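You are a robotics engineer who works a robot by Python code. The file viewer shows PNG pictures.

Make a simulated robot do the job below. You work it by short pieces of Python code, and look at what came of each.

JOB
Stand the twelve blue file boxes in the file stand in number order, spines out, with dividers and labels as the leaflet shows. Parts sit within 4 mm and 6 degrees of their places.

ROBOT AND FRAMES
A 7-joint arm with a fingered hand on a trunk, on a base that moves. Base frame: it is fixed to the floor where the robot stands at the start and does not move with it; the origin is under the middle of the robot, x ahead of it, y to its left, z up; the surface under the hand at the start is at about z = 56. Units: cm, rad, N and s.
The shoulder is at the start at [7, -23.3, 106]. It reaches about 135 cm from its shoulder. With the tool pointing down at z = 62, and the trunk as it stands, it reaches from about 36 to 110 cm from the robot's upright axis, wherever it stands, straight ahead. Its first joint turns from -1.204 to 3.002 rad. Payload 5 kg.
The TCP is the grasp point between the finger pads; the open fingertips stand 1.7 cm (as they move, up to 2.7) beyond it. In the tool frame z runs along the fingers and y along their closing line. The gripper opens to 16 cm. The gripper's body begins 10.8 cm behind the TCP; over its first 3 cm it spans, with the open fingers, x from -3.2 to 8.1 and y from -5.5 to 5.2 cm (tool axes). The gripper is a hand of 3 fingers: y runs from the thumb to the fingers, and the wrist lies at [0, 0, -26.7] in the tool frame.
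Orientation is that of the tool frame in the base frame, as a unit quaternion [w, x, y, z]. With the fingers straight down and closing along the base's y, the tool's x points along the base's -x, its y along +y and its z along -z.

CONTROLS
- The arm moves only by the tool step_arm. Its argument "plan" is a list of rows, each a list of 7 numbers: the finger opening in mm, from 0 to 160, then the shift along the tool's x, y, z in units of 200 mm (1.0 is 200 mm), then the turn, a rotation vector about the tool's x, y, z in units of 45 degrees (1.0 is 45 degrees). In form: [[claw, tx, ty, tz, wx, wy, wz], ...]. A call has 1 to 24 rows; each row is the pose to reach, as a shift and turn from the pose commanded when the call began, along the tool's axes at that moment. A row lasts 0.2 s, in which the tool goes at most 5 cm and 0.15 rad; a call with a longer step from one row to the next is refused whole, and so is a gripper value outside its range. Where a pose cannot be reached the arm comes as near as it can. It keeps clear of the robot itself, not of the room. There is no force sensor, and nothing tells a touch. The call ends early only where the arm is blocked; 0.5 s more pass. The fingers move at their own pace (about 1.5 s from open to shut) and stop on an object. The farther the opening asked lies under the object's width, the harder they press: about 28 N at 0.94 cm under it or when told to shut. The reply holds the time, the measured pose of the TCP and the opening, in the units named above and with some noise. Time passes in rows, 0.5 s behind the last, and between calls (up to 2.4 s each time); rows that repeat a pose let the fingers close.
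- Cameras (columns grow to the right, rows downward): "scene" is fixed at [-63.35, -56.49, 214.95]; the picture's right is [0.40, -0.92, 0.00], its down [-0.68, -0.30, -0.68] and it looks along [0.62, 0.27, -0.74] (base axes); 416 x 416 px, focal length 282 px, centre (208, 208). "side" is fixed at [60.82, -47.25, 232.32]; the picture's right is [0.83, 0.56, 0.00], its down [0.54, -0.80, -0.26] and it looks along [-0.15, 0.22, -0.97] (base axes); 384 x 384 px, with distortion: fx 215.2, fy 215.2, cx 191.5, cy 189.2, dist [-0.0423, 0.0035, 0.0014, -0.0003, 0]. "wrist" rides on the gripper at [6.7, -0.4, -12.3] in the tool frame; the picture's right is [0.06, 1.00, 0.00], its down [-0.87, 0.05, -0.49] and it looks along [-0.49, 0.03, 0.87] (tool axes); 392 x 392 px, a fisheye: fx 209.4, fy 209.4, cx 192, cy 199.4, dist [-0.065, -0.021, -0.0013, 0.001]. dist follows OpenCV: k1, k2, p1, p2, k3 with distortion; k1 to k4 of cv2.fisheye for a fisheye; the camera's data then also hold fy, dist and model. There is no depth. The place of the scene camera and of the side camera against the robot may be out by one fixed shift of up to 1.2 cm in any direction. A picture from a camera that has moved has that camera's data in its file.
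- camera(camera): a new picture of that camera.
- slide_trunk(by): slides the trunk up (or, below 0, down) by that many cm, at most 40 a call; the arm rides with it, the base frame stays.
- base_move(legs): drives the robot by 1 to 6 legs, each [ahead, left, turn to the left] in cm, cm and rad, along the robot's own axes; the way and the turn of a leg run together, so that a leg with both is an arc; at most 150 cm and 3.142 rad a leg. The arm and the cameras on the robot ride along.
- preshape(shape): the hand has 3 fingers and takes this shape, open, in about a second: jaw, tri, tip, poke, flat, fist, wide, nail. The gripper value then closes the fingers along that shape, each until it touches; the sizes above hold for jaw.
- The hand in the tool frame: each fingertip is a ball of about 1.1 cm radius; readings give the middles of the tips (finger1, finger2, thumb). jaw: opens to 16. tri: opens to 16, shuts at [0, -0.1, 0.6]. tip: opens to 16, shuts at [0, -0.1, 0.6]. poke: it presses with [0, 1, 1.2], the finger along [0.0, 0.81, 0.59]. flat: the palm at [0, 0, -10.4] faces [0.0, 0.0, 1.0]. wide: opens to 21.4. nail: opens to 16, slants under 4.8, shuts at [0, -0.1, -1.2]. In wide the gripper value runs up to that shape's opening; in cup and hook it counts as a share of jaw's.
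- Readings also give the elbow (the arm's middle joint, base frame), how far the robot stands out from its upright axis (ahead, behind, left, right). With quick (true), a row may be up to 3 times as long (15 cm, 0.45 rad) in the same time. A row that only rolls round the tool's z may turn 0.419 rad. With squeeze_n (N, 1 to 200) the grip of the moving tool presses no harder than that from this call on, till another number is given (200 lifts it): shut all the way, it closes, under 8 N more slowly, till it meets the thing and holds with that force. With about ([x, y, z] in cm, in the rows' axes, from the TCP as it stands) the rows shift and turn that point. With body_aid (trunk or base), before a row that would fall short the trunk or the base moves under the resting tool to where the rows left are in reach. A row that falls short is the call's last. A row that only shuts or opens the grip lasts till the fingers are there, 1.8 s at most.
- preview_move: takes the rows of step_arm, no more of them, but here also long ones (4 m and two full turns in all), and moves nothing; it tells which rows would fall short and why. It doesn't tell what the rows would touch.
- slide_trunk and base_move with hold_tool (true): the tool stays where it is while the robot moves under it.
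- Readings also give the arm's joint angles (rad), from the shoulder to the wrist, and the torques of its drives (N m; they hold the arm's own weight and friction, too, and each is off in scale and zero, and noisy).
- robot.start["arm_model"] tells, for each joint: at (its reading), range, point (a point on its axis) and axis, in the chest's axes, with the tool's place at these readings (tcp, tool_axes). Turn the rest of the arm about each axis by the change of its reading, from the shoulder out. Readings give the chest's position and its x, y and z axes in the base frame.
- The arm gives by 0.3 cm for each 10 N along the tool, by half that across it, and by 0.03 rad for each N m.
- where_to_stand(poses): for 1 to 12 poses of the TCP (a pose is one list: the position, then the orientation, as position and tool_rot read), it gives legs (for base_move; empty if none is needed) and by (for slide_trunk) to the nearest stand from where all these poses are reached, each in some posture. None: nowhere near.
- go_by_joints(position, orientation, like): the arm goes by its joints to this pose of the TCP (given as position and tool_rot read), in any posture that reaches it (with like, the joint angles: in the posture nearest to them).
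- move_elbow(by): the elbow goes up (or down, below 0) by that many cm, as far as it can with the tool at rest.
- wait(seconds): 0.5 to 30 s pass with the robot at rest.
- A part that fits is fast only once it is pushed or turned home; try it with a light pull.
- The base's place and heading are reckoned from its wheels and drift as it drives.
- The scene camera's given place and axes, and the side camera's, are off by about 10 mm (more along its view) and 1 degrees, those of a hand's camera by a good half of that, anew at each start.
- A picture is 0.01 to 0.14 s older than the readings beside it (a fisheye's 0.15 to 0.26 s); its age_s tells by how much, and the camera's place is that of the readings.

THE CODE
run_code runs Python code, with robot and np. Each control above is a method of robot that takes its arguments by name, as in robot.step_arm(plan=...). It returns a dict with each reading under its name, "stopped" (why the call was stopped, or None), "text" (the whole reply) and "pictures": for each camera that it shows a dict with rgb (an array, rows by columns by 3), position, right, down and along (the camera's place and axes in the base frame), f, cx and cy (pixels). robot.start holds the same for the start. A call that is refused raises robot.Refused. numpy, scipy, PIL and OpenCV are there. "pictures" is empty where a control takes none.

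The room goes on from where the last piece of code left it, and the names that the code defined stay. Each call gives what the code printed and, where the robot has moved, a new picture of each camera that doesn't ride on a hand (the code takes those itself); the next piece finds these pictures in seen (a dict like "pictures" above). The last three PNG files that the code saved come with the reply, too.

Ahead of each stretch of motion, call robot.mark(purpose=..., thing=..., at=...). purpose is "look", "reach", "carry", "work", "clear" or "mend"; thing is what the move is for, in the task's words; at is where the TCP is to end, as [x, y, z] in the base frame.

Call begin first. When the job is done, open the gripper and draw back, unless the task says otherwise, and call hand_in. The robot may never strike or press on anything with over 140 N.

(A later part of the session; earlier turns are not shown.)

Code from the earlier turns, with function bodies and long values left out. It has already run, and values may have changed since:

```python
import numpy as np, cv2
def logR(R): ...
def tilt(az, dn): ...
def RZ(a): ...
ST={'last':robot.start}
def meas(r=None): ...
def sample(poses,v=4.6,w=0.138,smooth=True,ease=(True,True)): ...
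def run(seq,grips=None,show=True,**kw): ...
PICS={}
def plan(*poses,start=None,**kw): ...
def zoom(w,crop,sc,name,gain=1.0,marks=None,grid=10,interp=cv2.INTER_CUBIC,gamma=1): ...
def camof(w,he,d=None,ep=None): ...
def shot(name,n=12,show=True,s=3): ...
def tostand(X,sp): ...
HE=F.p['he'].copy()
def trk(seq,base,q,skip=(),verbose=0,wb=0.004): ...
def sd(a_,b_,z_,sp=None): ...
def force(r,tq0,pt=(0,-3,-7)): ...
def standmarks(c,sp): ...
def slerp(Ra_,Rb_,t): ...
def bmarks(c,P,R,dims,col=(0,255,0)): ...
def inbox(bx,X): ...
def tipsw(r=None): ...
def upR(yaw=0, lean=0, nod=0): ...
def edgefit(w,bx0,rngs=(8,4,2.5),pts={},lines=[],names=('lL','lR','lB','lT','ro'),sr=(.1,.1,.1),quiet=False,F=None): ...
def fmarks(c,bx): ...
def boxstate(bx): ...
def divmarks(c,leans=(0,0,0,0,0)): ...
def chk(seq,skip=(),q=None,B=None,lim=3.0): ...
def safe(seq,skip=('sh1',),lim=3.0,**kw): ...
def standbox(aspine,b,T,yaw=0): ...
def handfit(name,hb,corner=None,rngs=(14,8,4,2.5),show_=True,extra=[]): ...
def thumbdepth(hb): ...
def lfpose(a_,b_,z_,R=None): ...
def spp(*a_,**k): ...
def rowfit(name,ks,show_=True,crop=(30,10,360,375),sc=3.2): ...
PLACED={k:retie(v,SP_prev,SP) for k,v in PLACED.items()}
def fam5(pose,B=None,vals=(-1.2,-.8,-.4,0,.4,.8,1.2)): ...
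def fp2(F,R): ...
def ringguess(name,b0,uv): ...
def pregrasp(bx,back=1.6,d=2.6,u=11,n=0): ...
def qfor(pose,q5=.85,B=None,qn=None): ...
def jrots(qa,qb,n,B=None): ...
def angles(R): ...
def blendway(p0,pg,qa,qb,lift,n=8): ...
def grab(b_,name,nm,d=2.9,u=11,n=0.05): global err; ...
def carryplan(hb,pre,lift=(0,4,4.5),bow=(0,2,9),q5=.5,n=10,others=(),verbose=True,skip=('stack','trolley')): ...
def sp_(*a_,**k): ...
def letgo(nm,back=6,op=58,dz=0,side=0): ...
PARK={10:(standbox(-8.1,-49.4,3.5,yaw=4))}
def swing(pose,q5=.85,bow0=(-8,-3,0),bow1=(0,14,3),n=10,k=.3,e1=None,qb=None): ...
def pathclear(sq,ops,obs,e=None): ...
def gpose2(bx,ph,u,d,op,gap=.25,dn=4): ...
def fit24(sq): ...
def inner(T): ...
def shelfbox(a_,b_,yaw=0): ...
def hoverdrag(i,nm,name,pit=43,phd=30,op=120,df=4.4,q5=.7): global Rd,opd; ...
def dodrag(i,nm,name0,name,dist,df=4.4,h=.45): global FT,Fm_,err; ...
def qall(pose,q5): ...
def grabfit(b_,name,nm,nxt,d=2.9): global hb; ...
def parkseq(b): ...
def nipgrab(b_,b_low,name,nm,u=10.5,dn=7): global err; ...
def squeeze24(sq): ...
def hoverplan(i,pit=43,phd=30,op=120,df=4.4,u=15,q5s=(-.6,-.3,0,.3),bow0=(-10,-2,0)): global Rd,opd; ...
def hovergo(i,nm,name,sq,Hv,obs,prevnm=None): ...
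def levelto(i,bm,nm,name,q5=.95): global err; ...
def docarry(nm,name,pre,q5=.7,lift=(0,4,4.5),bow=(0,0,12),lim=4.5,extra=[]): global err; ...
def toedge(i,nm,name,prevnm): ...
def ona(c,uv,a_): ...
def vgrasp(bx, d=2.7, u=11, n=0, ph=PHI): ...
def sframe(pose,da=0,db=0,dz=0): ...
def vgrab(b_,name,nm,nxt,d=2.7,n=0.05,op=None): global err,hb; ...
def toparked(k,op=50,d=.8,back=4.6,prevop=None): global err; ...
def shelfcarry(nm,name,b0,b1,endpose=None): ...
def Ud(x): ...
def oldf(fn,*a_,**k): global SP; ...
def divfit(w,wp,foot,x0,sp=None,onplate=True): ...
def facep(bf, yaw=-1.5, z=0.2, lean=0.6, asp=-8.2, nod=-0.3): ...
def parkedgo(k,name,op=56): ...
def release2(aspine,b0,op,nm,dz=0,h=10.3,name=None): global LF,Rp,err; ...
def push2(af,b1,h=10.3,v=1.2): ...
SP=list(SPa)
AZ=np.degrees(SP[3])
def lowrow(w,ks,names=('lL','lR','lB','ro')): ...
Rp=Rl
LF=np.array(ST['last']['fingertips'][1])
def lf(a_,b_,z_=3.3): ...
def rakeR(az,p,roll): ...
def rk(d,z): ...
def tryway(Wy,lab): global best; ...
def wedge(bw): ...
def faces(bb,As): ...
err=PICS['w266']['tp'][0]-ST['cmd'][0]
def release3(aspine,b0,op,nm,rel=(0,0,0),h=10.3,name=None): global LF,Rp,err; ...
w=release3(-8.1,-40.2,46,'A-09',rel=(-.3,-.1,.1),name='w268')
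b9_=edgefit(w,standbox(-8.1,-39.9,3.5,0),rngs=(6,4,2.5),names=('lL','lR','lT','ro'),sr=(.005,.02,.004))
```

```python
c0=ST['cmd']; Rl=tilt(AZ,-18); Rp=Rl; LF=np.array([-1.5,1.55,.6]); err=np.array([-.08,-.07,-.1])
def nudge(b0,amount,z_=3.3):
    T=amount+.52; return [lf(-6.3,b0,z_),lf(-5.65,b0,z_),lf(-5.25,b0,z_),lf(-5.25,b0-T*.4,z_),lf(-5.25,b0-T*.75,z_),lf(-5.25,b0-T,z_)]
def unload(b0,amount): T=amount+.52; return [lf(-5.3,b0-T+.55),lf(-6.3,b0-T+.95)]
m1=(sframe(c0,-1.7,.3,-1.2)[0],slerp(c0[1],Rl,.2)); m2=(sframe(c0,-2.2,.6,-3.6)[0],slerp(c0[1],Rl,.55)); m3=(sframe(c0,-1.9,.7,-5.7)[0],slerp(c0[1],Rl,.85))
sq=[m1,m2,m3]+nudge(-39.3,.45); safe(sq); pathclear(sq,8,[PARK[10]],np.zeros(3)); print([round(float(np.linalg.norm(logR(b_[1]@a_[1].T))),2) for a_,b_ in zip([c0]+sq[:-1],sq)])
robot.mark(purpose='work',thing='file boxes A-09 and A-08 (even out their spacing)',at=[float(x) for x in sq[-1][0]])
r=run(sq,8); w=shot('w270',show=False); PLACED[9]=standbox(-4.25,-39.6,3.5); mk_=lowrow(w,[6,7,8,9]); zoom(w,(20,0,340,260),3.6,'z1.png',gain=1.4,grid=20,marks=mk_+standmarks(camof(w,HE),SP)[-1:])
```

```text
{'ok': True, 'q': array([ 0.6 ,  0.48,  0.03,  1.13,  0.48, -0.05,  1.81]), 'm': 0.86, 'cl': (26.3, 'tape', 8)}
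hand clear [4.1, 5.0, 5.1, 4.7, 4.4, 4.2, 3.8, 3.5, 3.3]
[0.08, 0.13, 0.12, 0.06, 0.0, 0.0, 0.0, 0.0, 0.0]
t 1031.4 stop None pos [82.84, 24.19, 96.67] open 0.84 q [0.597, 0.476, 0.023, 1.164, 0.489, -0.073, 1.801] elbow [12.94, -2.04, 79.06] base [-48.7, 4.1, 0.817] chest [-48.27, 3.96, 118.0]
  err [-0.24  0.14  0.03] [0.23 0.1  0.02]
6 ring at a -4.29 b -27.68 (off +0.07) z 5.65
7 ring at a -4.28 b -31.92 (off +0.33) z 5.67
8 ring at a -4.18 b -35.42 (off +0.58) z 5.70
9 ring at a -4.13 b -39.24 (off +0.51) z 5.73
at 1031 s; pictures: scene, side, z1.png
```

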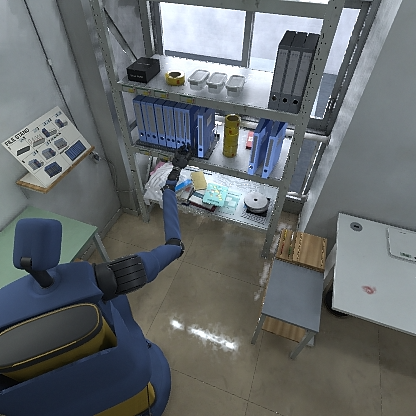

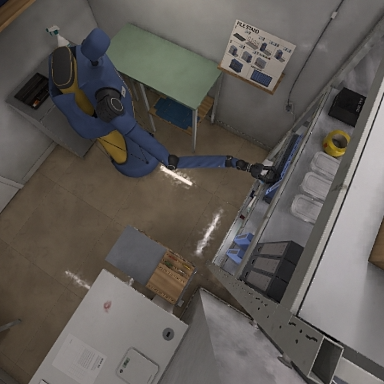

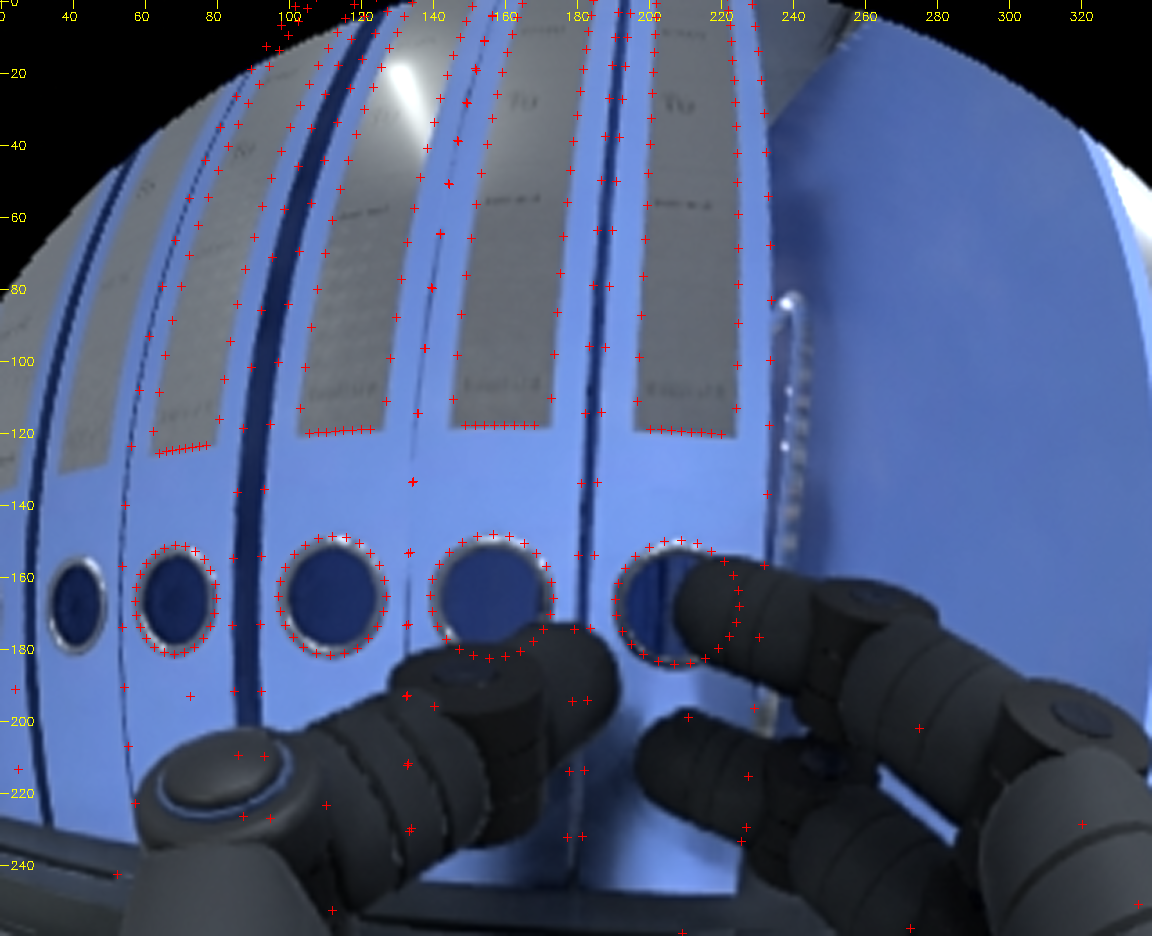

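```python
r=run([lf(-5.25,-40.5),lf(-5.25,-40.7)],8); w=shot('w271',show=False); mk_=lowrow(w,[7,8,9]); zoom(w,(20,0,340,260),3,'z1.png',gain=1.4,grid=20,marks=mk_); print(tostand(tipsw(),SP).round(2).tolist())
```

```text
t 1032.4 stop None pos [82.68, 23.71, 96.58] open 0.84 q [0.59, 0.48, 0.026, 1.173, 0.485, -0.077, 1.803] elbow [13.19, -2.65, 78.62] base [-48.7, 4.1, 0.817] chest [-48.23, 3.95, 118.11]
  err [-0.44  0.09 -0.06] [0.23 0.17 0.02]
7 ring at a -4.29 b -31.90 (off +0.35) z 5.62
8 ring at a -4.11 b -35.42 (off +0.58) z 5.66
9 ring at a -4.79 b -39.37 (off +0.38) z 5.66
[[-6.51, -40.33, 6.16], [-5.58, -40.28, 3.33], [-6.17, -37.39, 4.72]]
at 1032 s; pictures: scene, side, z1.png
```

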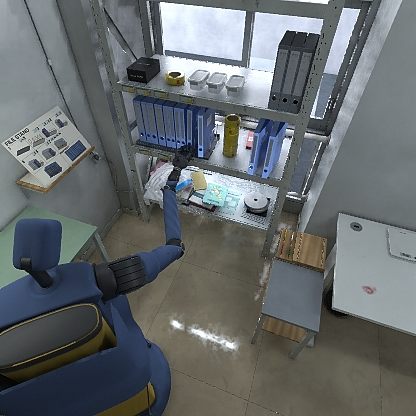

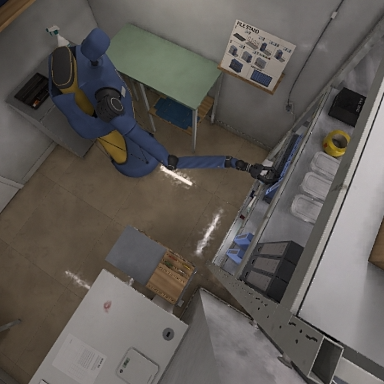

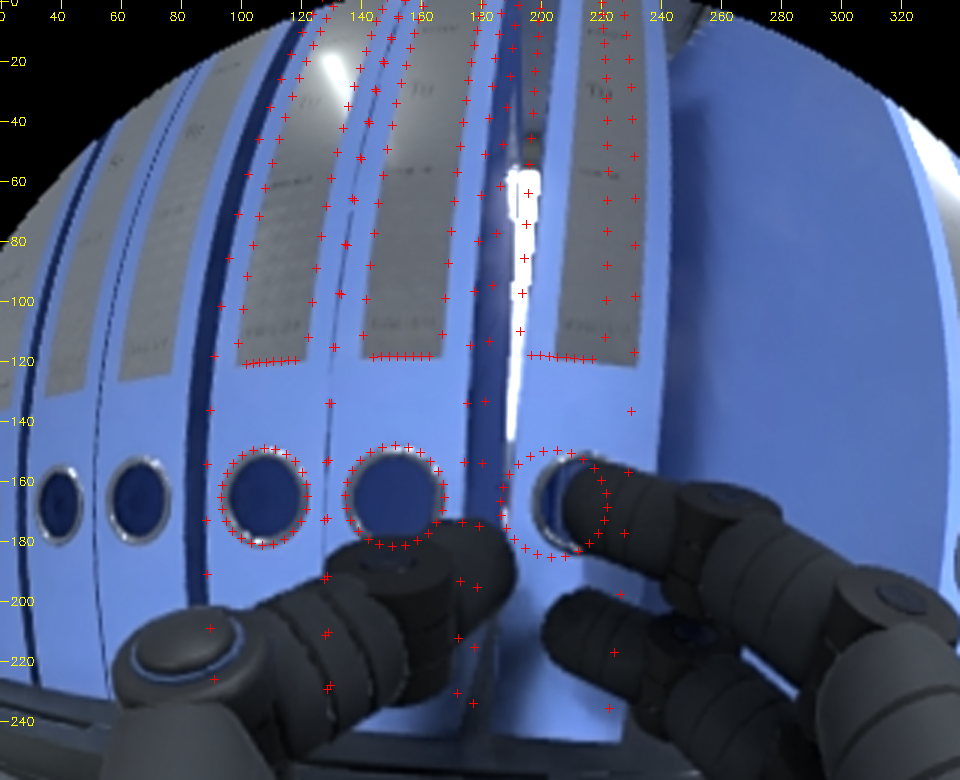

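```python
sq=[lf(-5.3,-40.15),lf(-6.3,-39.7),lf(-6.8,-37.5)]+nudge(-35.45,.5); safe(sq)
r=run(sq,8); w=shot('w272',show=False); PLACED[9]=standbox(-4.25,-39.9,3.5); PLACED[8]=standbox(-4.25,-35.7,3.5); mk_=lowrow(w,[6,7,8,9]); zoom(w,(20,0,340,260),3,'z1.png',gain=1.4,grid=20,marks=mk_); print(tostand(tipsw(),SP).round(2).tolist())
```

```text
{'ok': True, 'q': array([ 0.64,  0.46, -0.03,  1.09,  0.52, -0.05,  1.82]), 'm': 0.84, 'cl': (26.4, 'tape', 0)}
t 1034.8 stop None pos [82.45, 28.16, 96.76] open 0.84 q [0.639, 0.429, 0.012, 1.129, 0.503, -0.049, 1.759] elbow [13.03, 1.02, 79.45] base [-48.7, 4.1, 0.817] chest [-48.16, 3.86, 118.07]
  err [-0.25  0.33  0.12] [0.14 0.   0.09]
6 ring at a -4.40 b -27.70 (off +0.05) z 5.66
7 ring at a -4.23 b -31.85 (off +0.40) z 5.70
8 ring at a -4.09 b -35.38 (off +0.62) z 5.73
9 ring at a -4.05 b -39.78 (off -0.03) z 5.76
[[-6.29, -35.88, 6.34], [-5.5, -35.5, 3.53], [-5.95, -32.93, 4.89]]
at 1035 s; pictures: scene, side, z1.png
```

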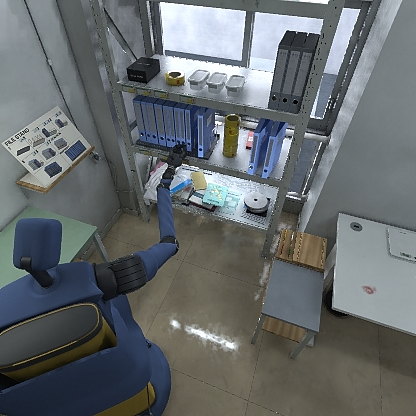

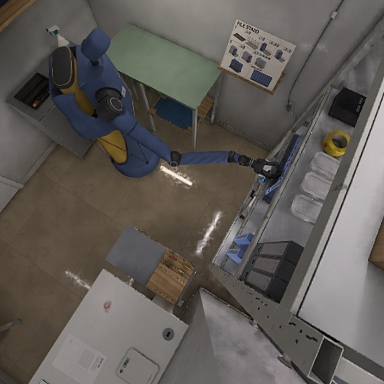

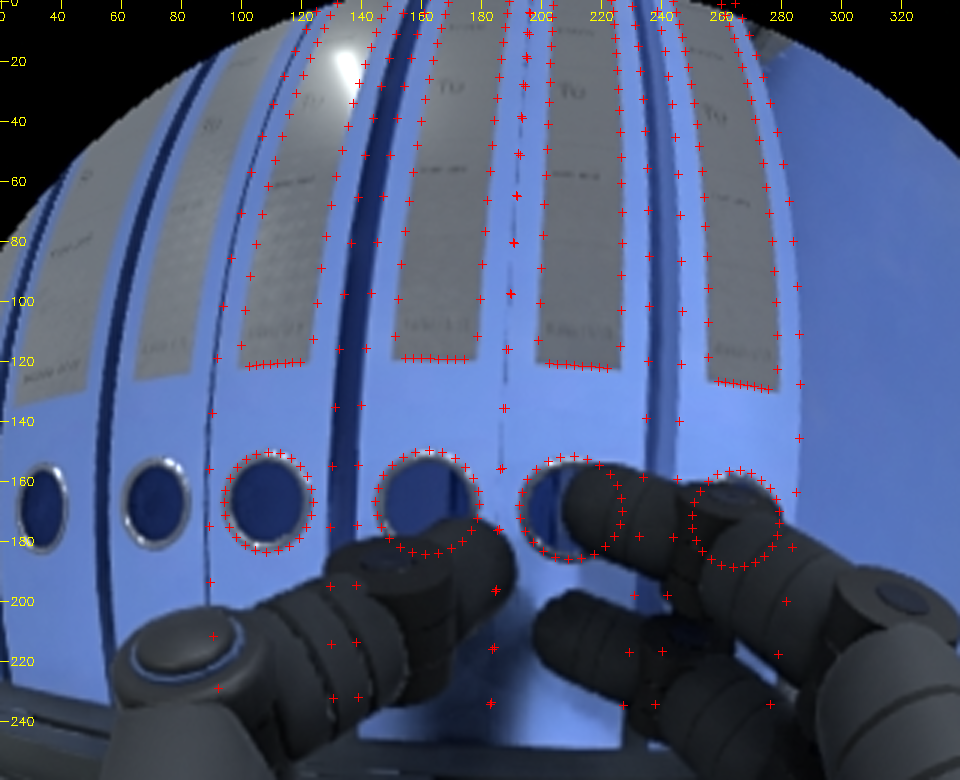

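```python
r=run([lf(-5.3,-36.62),lf(-5.32,-36.77)],8); w=shot('w273',show=False); PLACED[8]=standbox(-4.25,-35.8,3.5); mk_=lowrow(w,[6,7,8,9]); zoom(w,(20,0,340,260),3,'z1.png',gain=1.4,grid=20,marks=mk_); print(tostand(tipsw(),SP).round(2).tolist())
```

```text
t 1035.7 stop None pos [82.28, 27.61, 96.64] open 0.88 q [0.634, 0.442, -0.003, 1.134, 0.515, -0.061, 1.775] elbow [13.29, 0.46, 79.49] base [-48.7, 4.1, 0.815] chest [-48.21, 3.85, 117.97]
  err [-0.38  0.09 -0.  ] [ 0.07  0.16 -0.  ]
6 ring at a -4.33 b -27.69 (off +0.06) z 5.64
7 ring at a -4.26 b -31.93 (off +0.32) z 5.67
8 ring at a -4.17 b -36.20 (off -0.20) z 5.71
9 ring at a -4.16 b -39.85 (off -0.10) z 5.73
[[-6.52, -36.41, 6.22], [-5.6, -36.33, 3.4], [-6.17, -33.46, 4.77]]
at 1036 s; pictures: scene, side, z1.png
```

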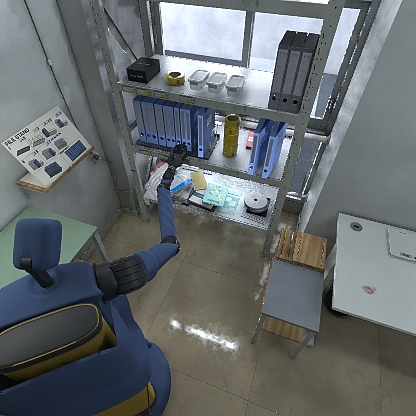

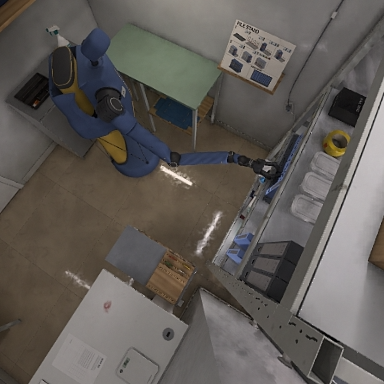

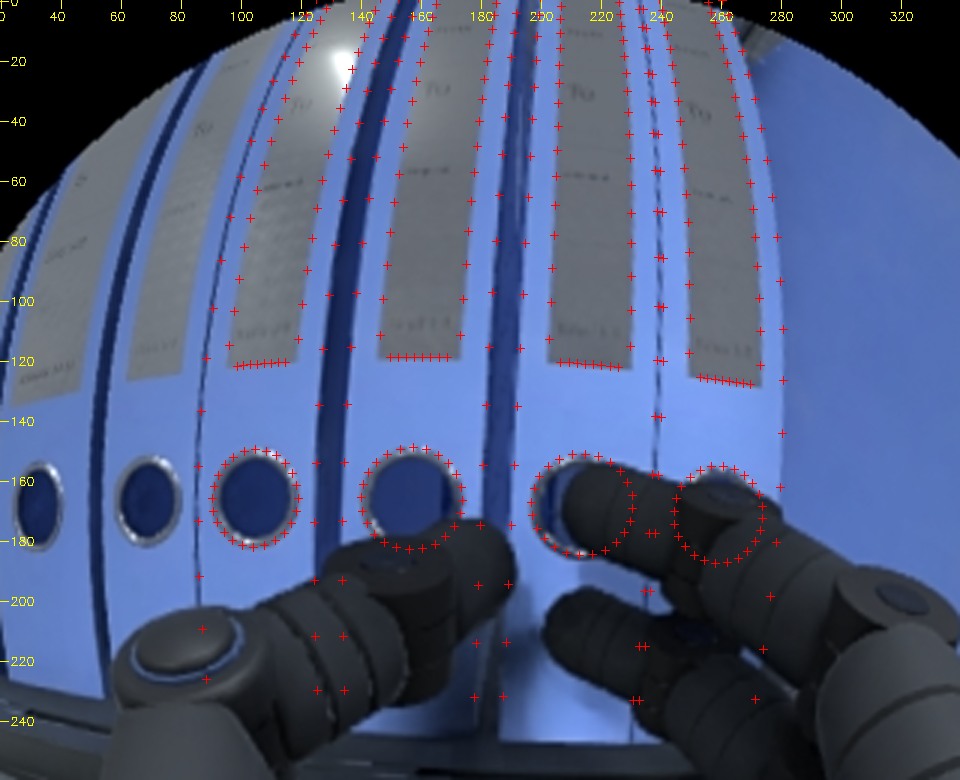

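```python
PLACED[7]=standbox(-4.25,-32.0,3.5); PLACED[8]=standbox(-4.25,-36.2,3.5); PLACED[9]=standbox(-4.25,-39.85,3.5)
b10=PARK[10]; pg=vgrasp(standbox(-8.05,-50.2,3.5,4.5),d=.4); u1=lf(-5.35,-36.3); u2=lf(-6.6,-36.0)
W=[(sd(-11,-37,5.8,SP),slerp(Rl,pg[1],.25)),(sd(-13.2,-42,8.5,SP),slerp(Rl,pg[1],.6)),(sd(-12.6,-48.3,10.3,SP),slerp(Rl,pg[1],.92)),sframe(pg,-2.6,0),pg]
sq=[u1,u2]+plan(*W,start=u2,v=3.3,ease=(False,True)); ops=list(np.interp(np.arange(len(sq)),[0,2,5],[8,8,58])); safe(sq); cl=pathclear(sq[1:],ops[1:],[b10]+list(PLACED.values()),np.zeros(3)); assert cl>.6
robot.mark(purpose='reach',thing='file box A-10',at=[float(x) for x in pg[0]])
r=run(sq,ops); w=shot('w274',show=False); c=camof(w,HE)
b10=edgefit(w,b10,rngs=(8,4,2.5),names=('lL','lR','lT','lB','ro'),sr=(.003,.02,.004)); boxstate(b10); print(inbox(b10,tipsw()).tolist())
zoom(w,(0,0,392,392),3,'z1.png',marks=fmarks(c,b10)+bmarks(c,*b10)+standmarks(c,SP)+divmarks(c,(0,3,3,3,3)),gain=1.3,grid=20)
```

```text
{'ok': True, 'q': array([0.5 , 0.62, 0.08, 1.13, 0.46, 0.26, 2.  ]), 'm': 0.85, 'cl': (18.0, 'tape', 9)}
hand clear [1.2, 3.8, 5.4, 4.2, 2.5, 2.4, 1.9, 1.1, 1.0]
t 1038.2 stop None pos [82.35, 12.37, 102.56] open 5.85 q [0.499, 0.6, 0.11, 1.166, 0.438, 0.255, 1.96] elbow [13.71, -10.67, 79.39] base [-48.7, 4.09, 0.815] chest [-48.0, 3.71, 117.96]
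  err [ 0.   -0.   -0.12] [-0.04 -0.02 -0.16]
d(u,v,n) [0.12 0.01 0.09] rot(u,v,n) [ 0.03  0.04 -0.3 ] sd deg [0.18 0.06 0.16] {'lL': (20, -0.3), 'lR': (20, -0.4), 'lB': (8, -0.4), 'lT': (8, 0.1), 'ro': (24, -0.1)}
centre [  3.98 -48.7   15.99] fore-bottom [ 15.83 -47.47  -0.07] spine-bottom [ -8.04 -49.98   0.06] yaw 6.0 lean -0.1 nod 0.3
[[12.1, -0.6, 2.5], [9.6, 1.1, 2.4], [10.7, 0.4, -5.6]]
at 1038 s; pictures: scene, side, z1.png
```

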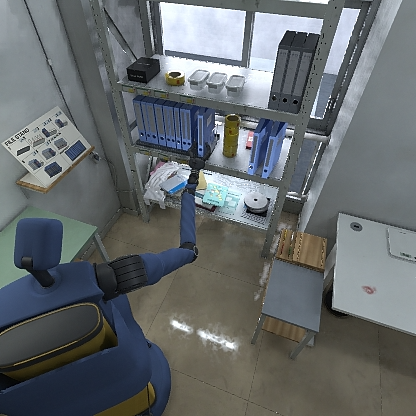

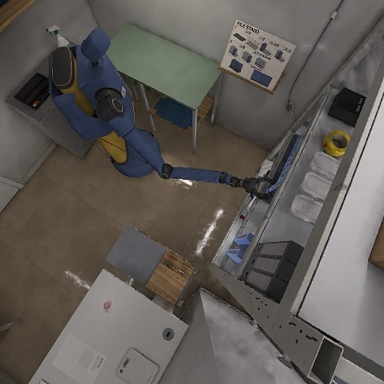

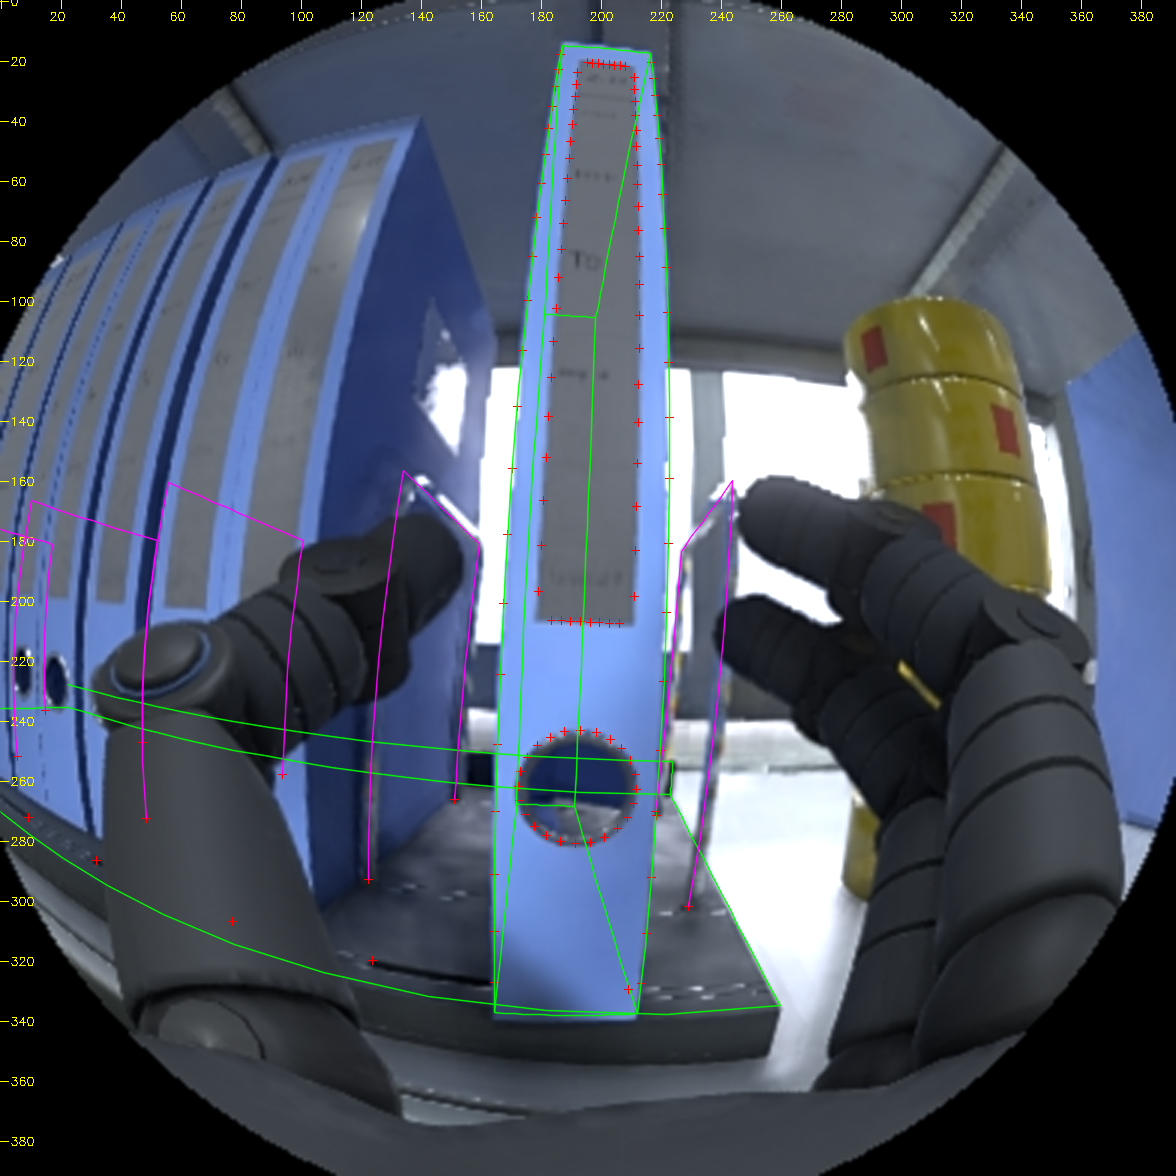

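```python
import inspect,time
w=PICS['w274']; c=camof(w,HE)
zoom(w,(0,0,392,392),2.5,'z1.png',marks=fmarks(c,b10)+bmarks(c,*b10)+divmarks(c,(0,3,3,3,-3)),gain=1.3,grid=20)
boxstate(b10); print(inbox(b10,tipsw()).tolist()); print(ST['grip'],ST['last']['text'])
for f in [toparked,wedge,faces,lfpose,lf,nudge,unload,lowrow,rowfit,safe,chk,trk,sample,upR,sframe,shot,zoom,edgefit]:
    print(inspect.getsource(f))
```

```text
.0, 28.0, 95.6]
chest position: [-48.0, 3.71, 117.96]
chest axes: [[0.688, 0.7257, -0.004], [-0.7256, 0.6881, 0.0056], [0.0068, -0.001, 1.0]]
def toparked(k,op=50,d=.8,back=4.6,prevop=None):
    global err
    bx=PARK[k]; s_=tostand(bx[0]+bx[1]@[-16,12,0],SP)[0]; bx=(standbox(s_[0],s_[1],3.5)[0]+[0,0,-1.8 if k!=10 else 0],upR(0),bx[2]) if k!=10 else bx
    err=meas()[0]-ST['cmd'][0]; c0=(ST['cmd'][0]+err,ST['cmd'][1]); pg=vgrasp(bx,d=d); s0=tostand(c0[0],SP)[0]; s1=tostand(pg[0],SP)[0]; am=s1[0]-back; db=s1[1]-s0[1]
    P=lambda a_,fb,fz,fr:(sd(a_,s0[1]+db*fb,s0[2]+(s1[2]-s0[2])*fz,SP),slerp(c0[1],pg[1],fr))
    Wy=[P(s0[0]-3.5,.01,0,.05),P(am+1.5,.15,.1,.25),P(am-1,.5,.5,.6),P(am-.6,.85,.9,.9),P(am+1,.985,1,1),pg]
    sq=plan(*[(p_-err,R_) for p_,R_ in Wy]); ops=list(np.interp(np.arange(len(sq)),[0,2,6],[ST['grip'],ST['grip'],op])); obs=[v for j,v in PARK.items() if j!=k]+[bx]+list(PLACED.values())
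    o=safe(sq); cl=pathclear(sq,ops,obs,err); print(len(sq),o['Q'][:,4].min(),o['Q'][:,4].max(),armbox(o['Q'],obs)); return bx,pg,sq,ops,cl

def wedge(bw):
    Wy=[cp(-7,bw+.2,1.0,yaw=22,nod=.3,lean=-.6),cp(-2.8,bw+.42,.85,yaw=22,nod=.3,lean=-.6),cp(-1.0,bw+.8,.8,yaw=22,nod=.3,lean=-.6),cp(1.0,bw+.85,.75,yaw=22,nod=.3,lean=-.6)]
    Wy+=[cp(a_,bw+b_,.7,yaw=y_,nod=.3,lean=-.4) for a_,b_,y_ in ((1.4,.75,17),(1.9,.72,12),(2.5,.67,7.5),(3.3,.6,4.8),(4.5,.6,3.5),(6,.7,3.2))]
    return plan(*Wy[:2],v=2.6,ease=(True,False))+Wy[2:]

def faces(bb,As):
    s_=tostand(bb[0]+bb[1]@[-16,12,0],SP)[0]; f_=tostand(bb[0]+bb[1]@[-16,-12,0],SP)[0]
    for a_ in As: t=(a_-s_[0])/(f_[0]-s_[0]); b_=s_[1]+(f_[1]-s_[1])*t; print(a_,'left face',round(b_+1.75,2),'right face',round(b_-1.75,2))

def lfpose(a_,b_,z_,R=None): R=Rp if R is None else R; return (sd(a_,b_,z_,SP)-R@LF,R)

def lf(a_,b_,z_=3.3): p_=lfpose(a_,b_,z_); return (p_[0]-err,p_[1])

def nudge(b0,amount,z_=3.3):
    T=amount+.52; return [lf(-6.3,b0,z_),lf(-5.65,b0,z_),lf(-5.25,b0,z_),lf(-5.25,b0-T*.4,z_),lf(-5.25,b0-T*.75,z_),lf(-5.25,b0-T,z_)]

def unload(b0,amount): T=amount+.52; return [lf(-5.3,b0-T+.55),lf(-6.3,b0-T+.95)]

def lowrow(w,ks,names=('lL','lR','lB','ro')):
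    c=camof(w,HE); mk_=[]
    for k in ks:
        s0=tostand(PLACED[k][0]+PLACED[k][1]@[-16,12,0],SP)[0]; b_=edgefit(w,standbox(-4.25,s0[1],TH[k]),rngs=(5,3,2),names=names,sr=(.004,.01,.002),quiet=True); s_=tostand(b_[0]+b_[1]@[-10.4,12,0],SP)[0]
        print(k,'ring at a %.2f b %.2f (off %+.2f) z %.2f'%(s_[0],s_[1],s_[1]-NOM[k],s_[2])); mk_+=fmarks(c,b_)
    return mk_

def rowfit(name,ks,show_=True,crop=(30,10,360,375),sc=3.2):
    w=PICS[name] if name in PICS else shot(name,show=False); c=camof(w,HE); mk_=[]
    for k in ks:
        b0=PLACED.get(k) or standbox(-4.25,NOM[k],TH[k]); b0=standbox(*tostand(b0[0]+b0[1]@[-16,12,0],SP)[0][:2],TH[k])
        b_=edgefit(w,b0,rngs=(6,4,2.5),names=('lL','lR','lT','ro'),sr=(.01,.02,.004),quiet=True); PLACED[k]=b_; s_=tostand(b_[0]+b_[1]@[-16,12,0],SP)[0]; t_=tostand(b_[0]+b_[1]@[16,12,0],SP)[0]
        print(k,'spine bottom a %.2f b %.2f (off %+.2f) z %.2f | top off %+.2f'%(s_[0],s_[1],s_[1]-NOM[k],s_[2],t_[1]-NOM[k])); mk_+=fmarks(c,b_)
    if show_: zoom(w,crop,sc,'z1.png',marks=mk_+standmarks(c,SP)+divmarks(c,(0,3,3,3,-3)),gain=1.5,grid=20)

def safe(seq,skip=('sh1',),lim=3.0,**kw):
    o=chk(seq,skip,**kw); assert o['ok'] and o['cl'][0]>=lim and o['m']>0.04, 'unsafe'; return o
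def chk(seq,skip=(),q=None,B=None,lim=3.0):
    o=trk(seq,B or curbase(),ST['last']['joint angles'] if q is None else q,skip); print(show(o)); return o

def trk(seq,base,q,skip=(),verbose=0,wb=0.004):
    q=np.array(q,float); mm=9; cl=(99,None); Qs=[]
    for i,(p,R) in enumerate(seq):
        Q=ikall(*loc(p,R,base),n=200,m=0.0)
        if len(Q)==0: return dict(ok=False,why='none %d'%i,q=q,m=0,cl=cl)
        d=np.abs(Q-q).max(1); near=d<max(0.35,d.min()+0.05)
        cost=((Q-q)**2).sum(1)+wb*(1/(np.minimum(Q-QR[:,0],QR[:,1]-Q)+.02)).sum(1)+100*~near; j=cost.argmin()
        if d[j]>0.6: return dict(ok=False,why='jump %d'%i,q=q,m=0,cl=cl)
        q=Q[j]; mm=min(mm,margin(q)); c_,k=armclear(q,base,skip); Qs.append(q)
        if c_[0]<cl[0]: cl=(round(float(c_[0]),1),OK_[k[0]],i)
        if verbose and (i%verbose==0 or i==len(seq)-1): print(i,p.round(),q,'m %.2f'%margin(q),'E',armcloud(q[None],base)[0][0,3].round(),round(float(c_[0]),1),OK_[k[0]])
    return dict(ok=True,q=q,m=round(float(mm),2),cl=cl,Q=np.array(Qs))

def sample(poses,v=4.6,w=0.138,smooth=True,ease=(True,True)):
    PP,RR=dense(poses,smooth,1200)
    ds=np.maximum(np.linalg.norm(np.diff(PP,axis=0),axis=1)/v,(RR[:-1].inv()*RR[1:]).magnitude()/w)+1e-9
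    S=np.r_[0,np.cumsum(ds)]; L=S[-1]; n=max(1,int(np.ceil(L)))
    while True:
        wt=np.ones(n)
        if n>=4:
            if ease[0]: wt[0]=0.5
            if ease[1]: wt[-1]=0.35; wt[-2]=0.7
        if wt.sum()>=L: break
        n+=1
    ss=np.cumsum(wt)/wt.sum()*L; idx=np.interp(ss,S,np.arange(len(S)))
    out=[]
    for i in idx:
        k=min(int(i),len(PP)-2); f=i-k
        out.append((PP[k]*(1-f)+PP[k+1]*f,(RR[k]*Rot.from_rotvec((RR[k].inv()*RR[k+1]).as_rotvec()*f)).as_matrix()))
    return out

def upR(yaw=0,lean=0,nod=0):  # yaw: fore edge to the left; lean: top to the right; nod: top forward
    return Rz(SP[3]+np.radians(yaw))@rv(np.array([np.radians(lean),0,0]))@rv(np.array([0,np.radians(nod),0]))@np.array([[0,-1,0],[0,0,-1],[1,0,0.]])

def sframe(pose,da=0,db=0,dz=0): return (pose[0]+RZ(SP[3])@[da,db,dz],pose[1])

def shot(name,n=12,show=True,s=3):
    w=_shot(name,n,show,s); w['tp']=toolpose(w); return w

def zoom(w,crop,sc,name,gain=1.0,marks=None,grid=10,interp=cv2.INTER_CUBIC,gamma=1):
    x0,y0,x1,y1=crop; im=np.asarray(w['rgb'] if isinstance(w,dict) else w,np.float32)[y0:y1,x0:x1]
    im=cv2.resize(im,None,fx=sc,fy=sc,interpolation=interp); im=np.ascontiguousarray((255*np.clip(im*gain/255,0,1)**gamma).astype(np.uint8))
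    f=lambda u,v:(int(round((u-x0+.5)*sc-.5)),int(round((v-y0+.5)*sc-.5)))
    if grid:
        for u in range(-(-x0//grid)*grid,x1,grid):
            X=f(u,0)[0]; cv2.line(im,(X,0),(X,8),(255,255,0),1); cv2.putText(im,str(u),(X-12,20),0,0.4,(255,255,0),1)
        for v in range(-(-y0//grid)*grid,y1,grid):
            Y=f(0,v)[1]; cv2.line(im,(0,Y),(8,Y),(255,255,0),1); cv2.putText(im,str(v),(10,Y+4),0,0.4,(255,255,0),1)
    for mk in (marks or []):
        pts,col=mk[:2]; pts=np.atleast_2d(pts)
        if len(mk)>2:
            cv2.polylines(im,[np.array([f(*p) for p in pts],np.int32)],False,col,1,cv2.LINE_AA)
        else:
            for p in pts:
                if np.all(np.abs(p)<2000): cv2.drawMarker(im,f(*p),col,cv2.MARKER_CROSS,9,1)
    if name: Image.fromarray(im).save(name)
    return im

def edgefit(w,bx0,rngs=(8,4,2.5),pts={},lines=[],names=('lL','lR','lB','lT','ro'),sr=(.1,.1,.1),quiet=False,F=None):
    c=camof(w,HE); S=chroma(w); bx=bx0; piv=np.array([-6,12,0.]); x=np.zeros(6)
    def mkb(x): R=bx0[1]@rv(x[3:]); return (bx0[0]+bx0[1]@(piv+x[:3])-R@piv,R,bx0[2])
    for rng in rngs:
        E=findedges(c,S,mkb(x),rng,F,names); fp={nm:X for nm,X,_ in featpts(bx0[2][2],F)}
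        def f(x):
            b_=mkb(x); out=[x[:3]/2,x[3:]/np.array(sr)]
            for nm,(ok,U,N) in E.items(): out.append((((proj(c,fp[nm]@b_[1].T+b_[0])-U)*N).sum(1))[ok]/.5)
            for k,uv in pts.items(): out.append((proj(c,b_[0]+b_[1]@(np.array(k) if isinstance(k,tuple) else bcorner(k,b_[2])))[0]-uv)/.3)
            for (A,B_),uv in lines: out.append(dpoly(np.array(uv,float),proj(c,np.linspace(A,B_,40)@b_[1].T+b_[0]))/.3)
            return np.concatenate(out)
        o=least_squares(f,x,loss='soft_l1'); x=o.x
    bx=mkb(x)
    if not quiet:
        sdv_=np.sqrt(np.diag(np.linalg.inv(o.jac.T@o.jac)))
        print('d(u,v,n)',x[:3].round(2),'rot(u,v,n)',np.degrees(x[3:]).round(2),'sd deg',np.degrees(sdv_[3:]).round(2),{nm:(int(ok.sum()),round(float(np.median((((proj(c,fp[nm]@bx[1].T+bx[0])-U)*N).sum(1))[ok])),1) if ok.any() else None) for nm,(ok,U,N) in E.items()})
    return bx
at 1038 s; pictures: z1.png
```

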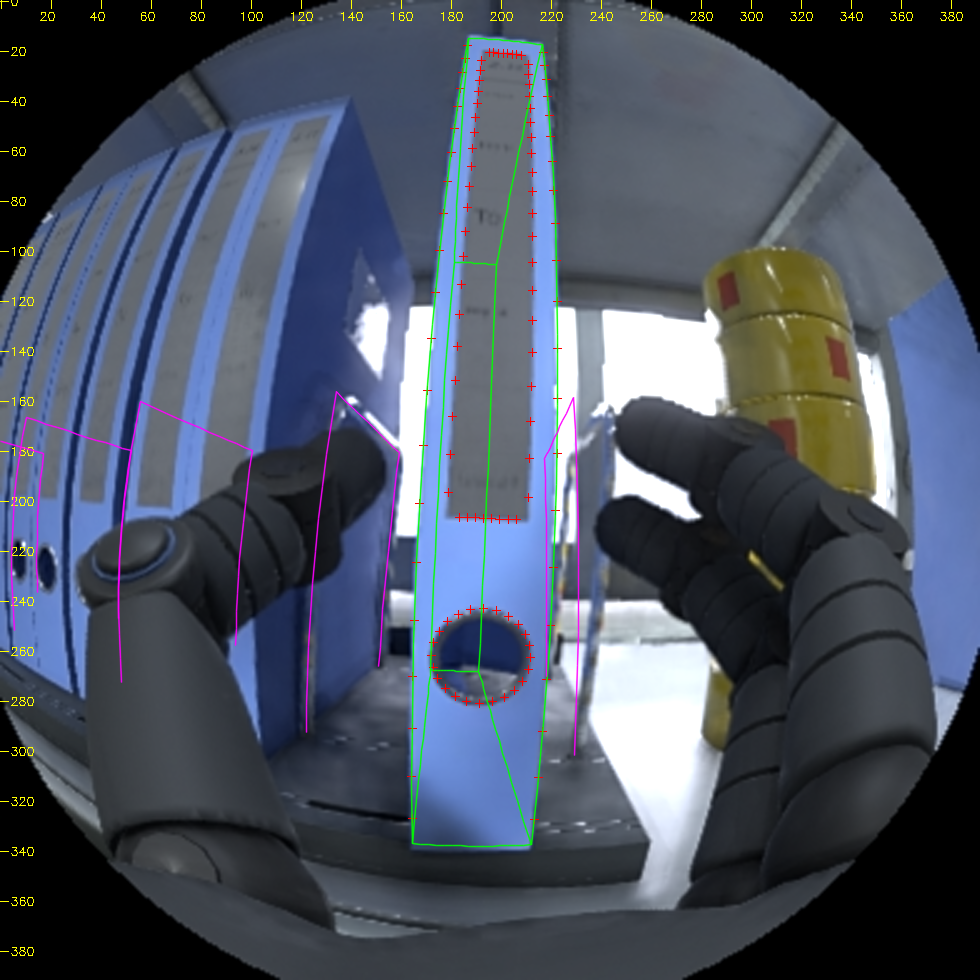

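```python
bb,hb=vgrab(b10,'w274','A-10','w275',d=2.4); del PARK[10]; print('thumbdepth',thumbdepth(hb), 'err',err)
```

```text
{'ok': True, 'q': array([0.55, 0.62, 0.09, 1.06, 0.41, 0.3 , 2.  ]), 'm': 1.0, 'cl': (16.3, 'tape', 1)}
t 1040.1 stop None pos [84.52, 12.9, 102.91] open 3.23 q [0.548, 0.616, 0.086, 1.094, 0.412, 0.283, 1.993] elbow [15.05, -9.98, 80.81] base [-48.69, 4.1, 0.815] chest [-47.99, 3.72, 117.97]
  err [ 0.15 -0.06  0.08] [ 0.05  0.05 -0.13]
d(u,v,n) [-0.02  0.14  0.29] rot(u,v,n) [0.13 0.14 0.1 ] sd deg [0.33 0.05 0.12] {'lL': (20, -0.2), 'lR': (20, -0.3), 'lB': (8, -0.4), 'lT': (8, 0.2), 'ro': (24, -0.3)}
centre [  3.85 -48.96  16.  ] fore-bottom [ 15.73 -47.74  -0.05] spine-bottom [ -8.13 -50.31   0.04] yaw 6.1 lean -0.2 nod 0.2
inner corner pred [194.7 271.7]
thumbdepth 2.638862050852767 err [-0.01  0.   -0.1 ]
at 1040 s; pictures: scene, side, z1.png, z2.png
```

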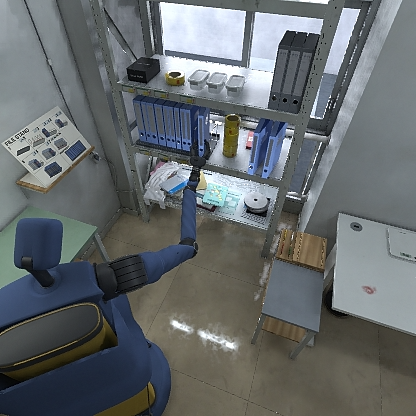

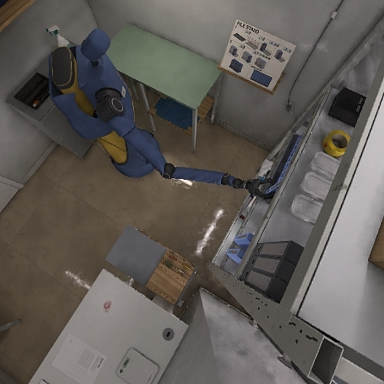

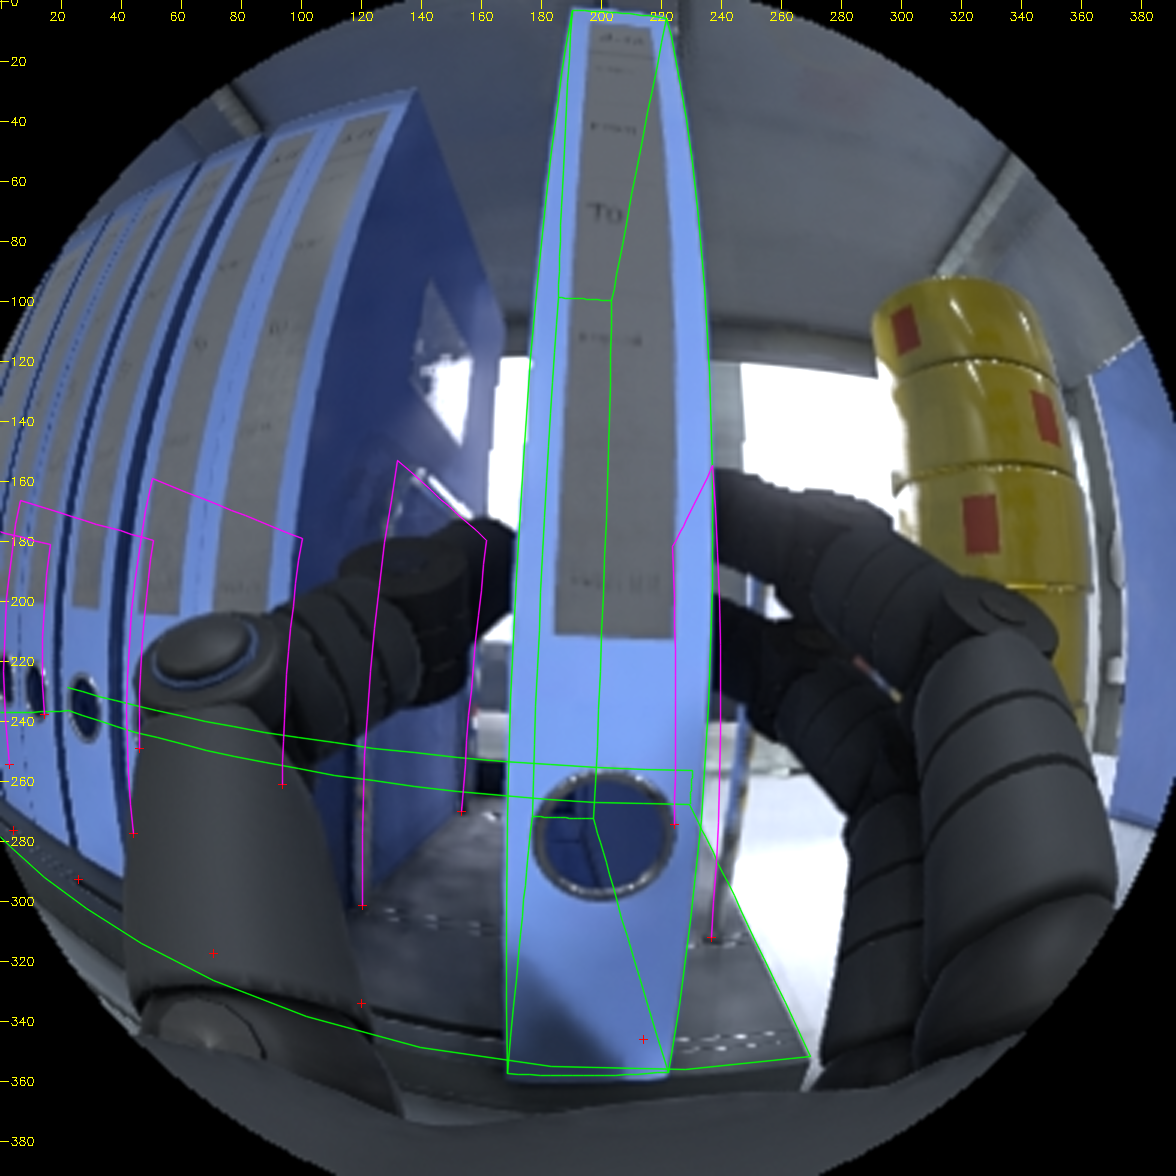

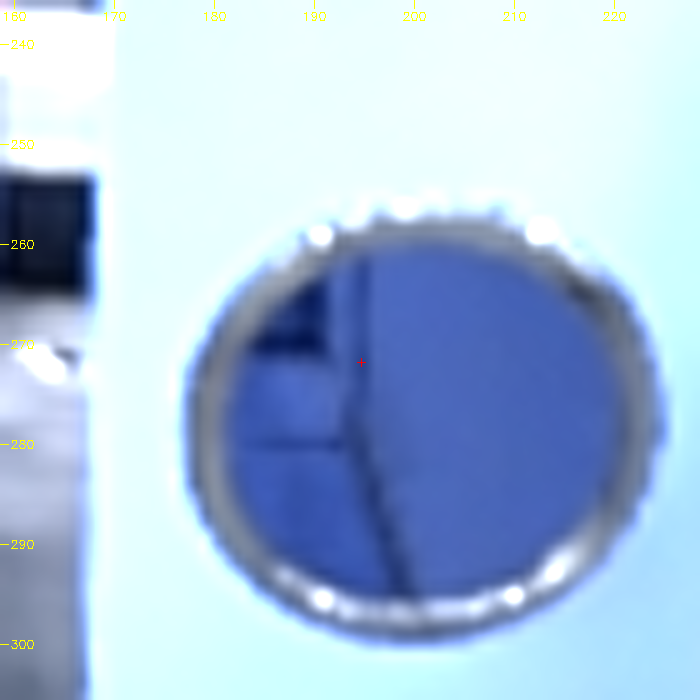

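```python
bb,hb=handfit('w275',hb,corner=(195.2,271.5),rngs=(4,2.5),show_=False); td=thumbdepth(hb); print(td)
err=PICS['w275']['tp'][0]-ST['cmd'][0]
asp=-5.6-td
Wy=[spp(asp,-49.9,.35,yaw=5,nod=-.8),spp(asp,-47.6,.45,yaw=3,nod=-1.0),spp(asp,-45.6,.4,yaw=1.6,nod=-1),spp(asp,-44.7,.3,yaw=1.0,nod=-.8),spp(asp,-44.25,.2,yaw=.6,nod=-.6)]
safe(Wy); tq0=np.array(ST['last']['joint torques'])
robot.mark(purpose='carry',thing='file box A-10',at=[float(x) for x in Wy[-1][0]+err])
r=run(Wy); print(force(r,tq0)[0])
bb,hb2=handfit('w276',hb,rngs=(6,4,2.5)); print(tostand(tipsw(),SP).round(2).tolist())
```

```text
d(u,v,n) [-0.   -0.01  0.  ] rot(u,v,n) [-0.18  0.01  0.05] sd deg [0.13 0.05 0.09] {'lL': (20, -0.2), 'lR': (20, -0.3), 'lB': (8, -0.4), 'lT': (8, 0.1), 'ro': (24, -0.3)}
centre [  3.86 -49.    16.01] fore-bottom [ 15.76 -47.81  -0.03] spine-bottom [ -8.11 -50.31   0.04] yaw 6.0 lean -0.2 nod 0.1
2.6238927230558193
{'ok': True, 'q': array([0.63, 0.53, 0.05, 1.02, 0.51, 0.3 , 1.89]), 'm': 0.93, 'cl': (16.8, 'tape', 0)}
t 1041.4 stop None pos [83.67, 18.62, 102.87] open 3.14 q [0.628, 0.518, 0.054, 1.051, 0.511, 0.293, 1.868] elbow [15.01, -3.37, 80.73] base [-48.69, 4.09, 0.815] chest [-48.09, 3.97, 118.0]
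  err [ 0.11 -0.1  -0.15] [ 0.12 -0.07 -0.25]
[ 8.  11.7  3.1]
d(u,v,n) [ 0.05  0.06 -0.06] rot(u,v,n) [ 0.08  0.26 -1.14] sd deg [0.3  0.05 0.12] {'lL': (20, -0.2), 'lR': (20, -0.2), 'lB': (8, -0.3), 'lT': (8, 0.1), 'ro': (24, -0.3)}
centre [  3.53 -44.12  15.86] fore-bottom [ 15.41 -44.09  -0.23] spine-bottom [ -8.59 -44.25  -0.05] yaw 0.4 lean -0.2 nod 0.4
inner corner pred [194.8 274.3]
[[-6.49, -46.61, 12.36], [-4.77, -46.61, 9.93], [-5.88, -41.51, 11.14]]
at 1041 s; pictures: scene, side, z1.png, z2.png
```

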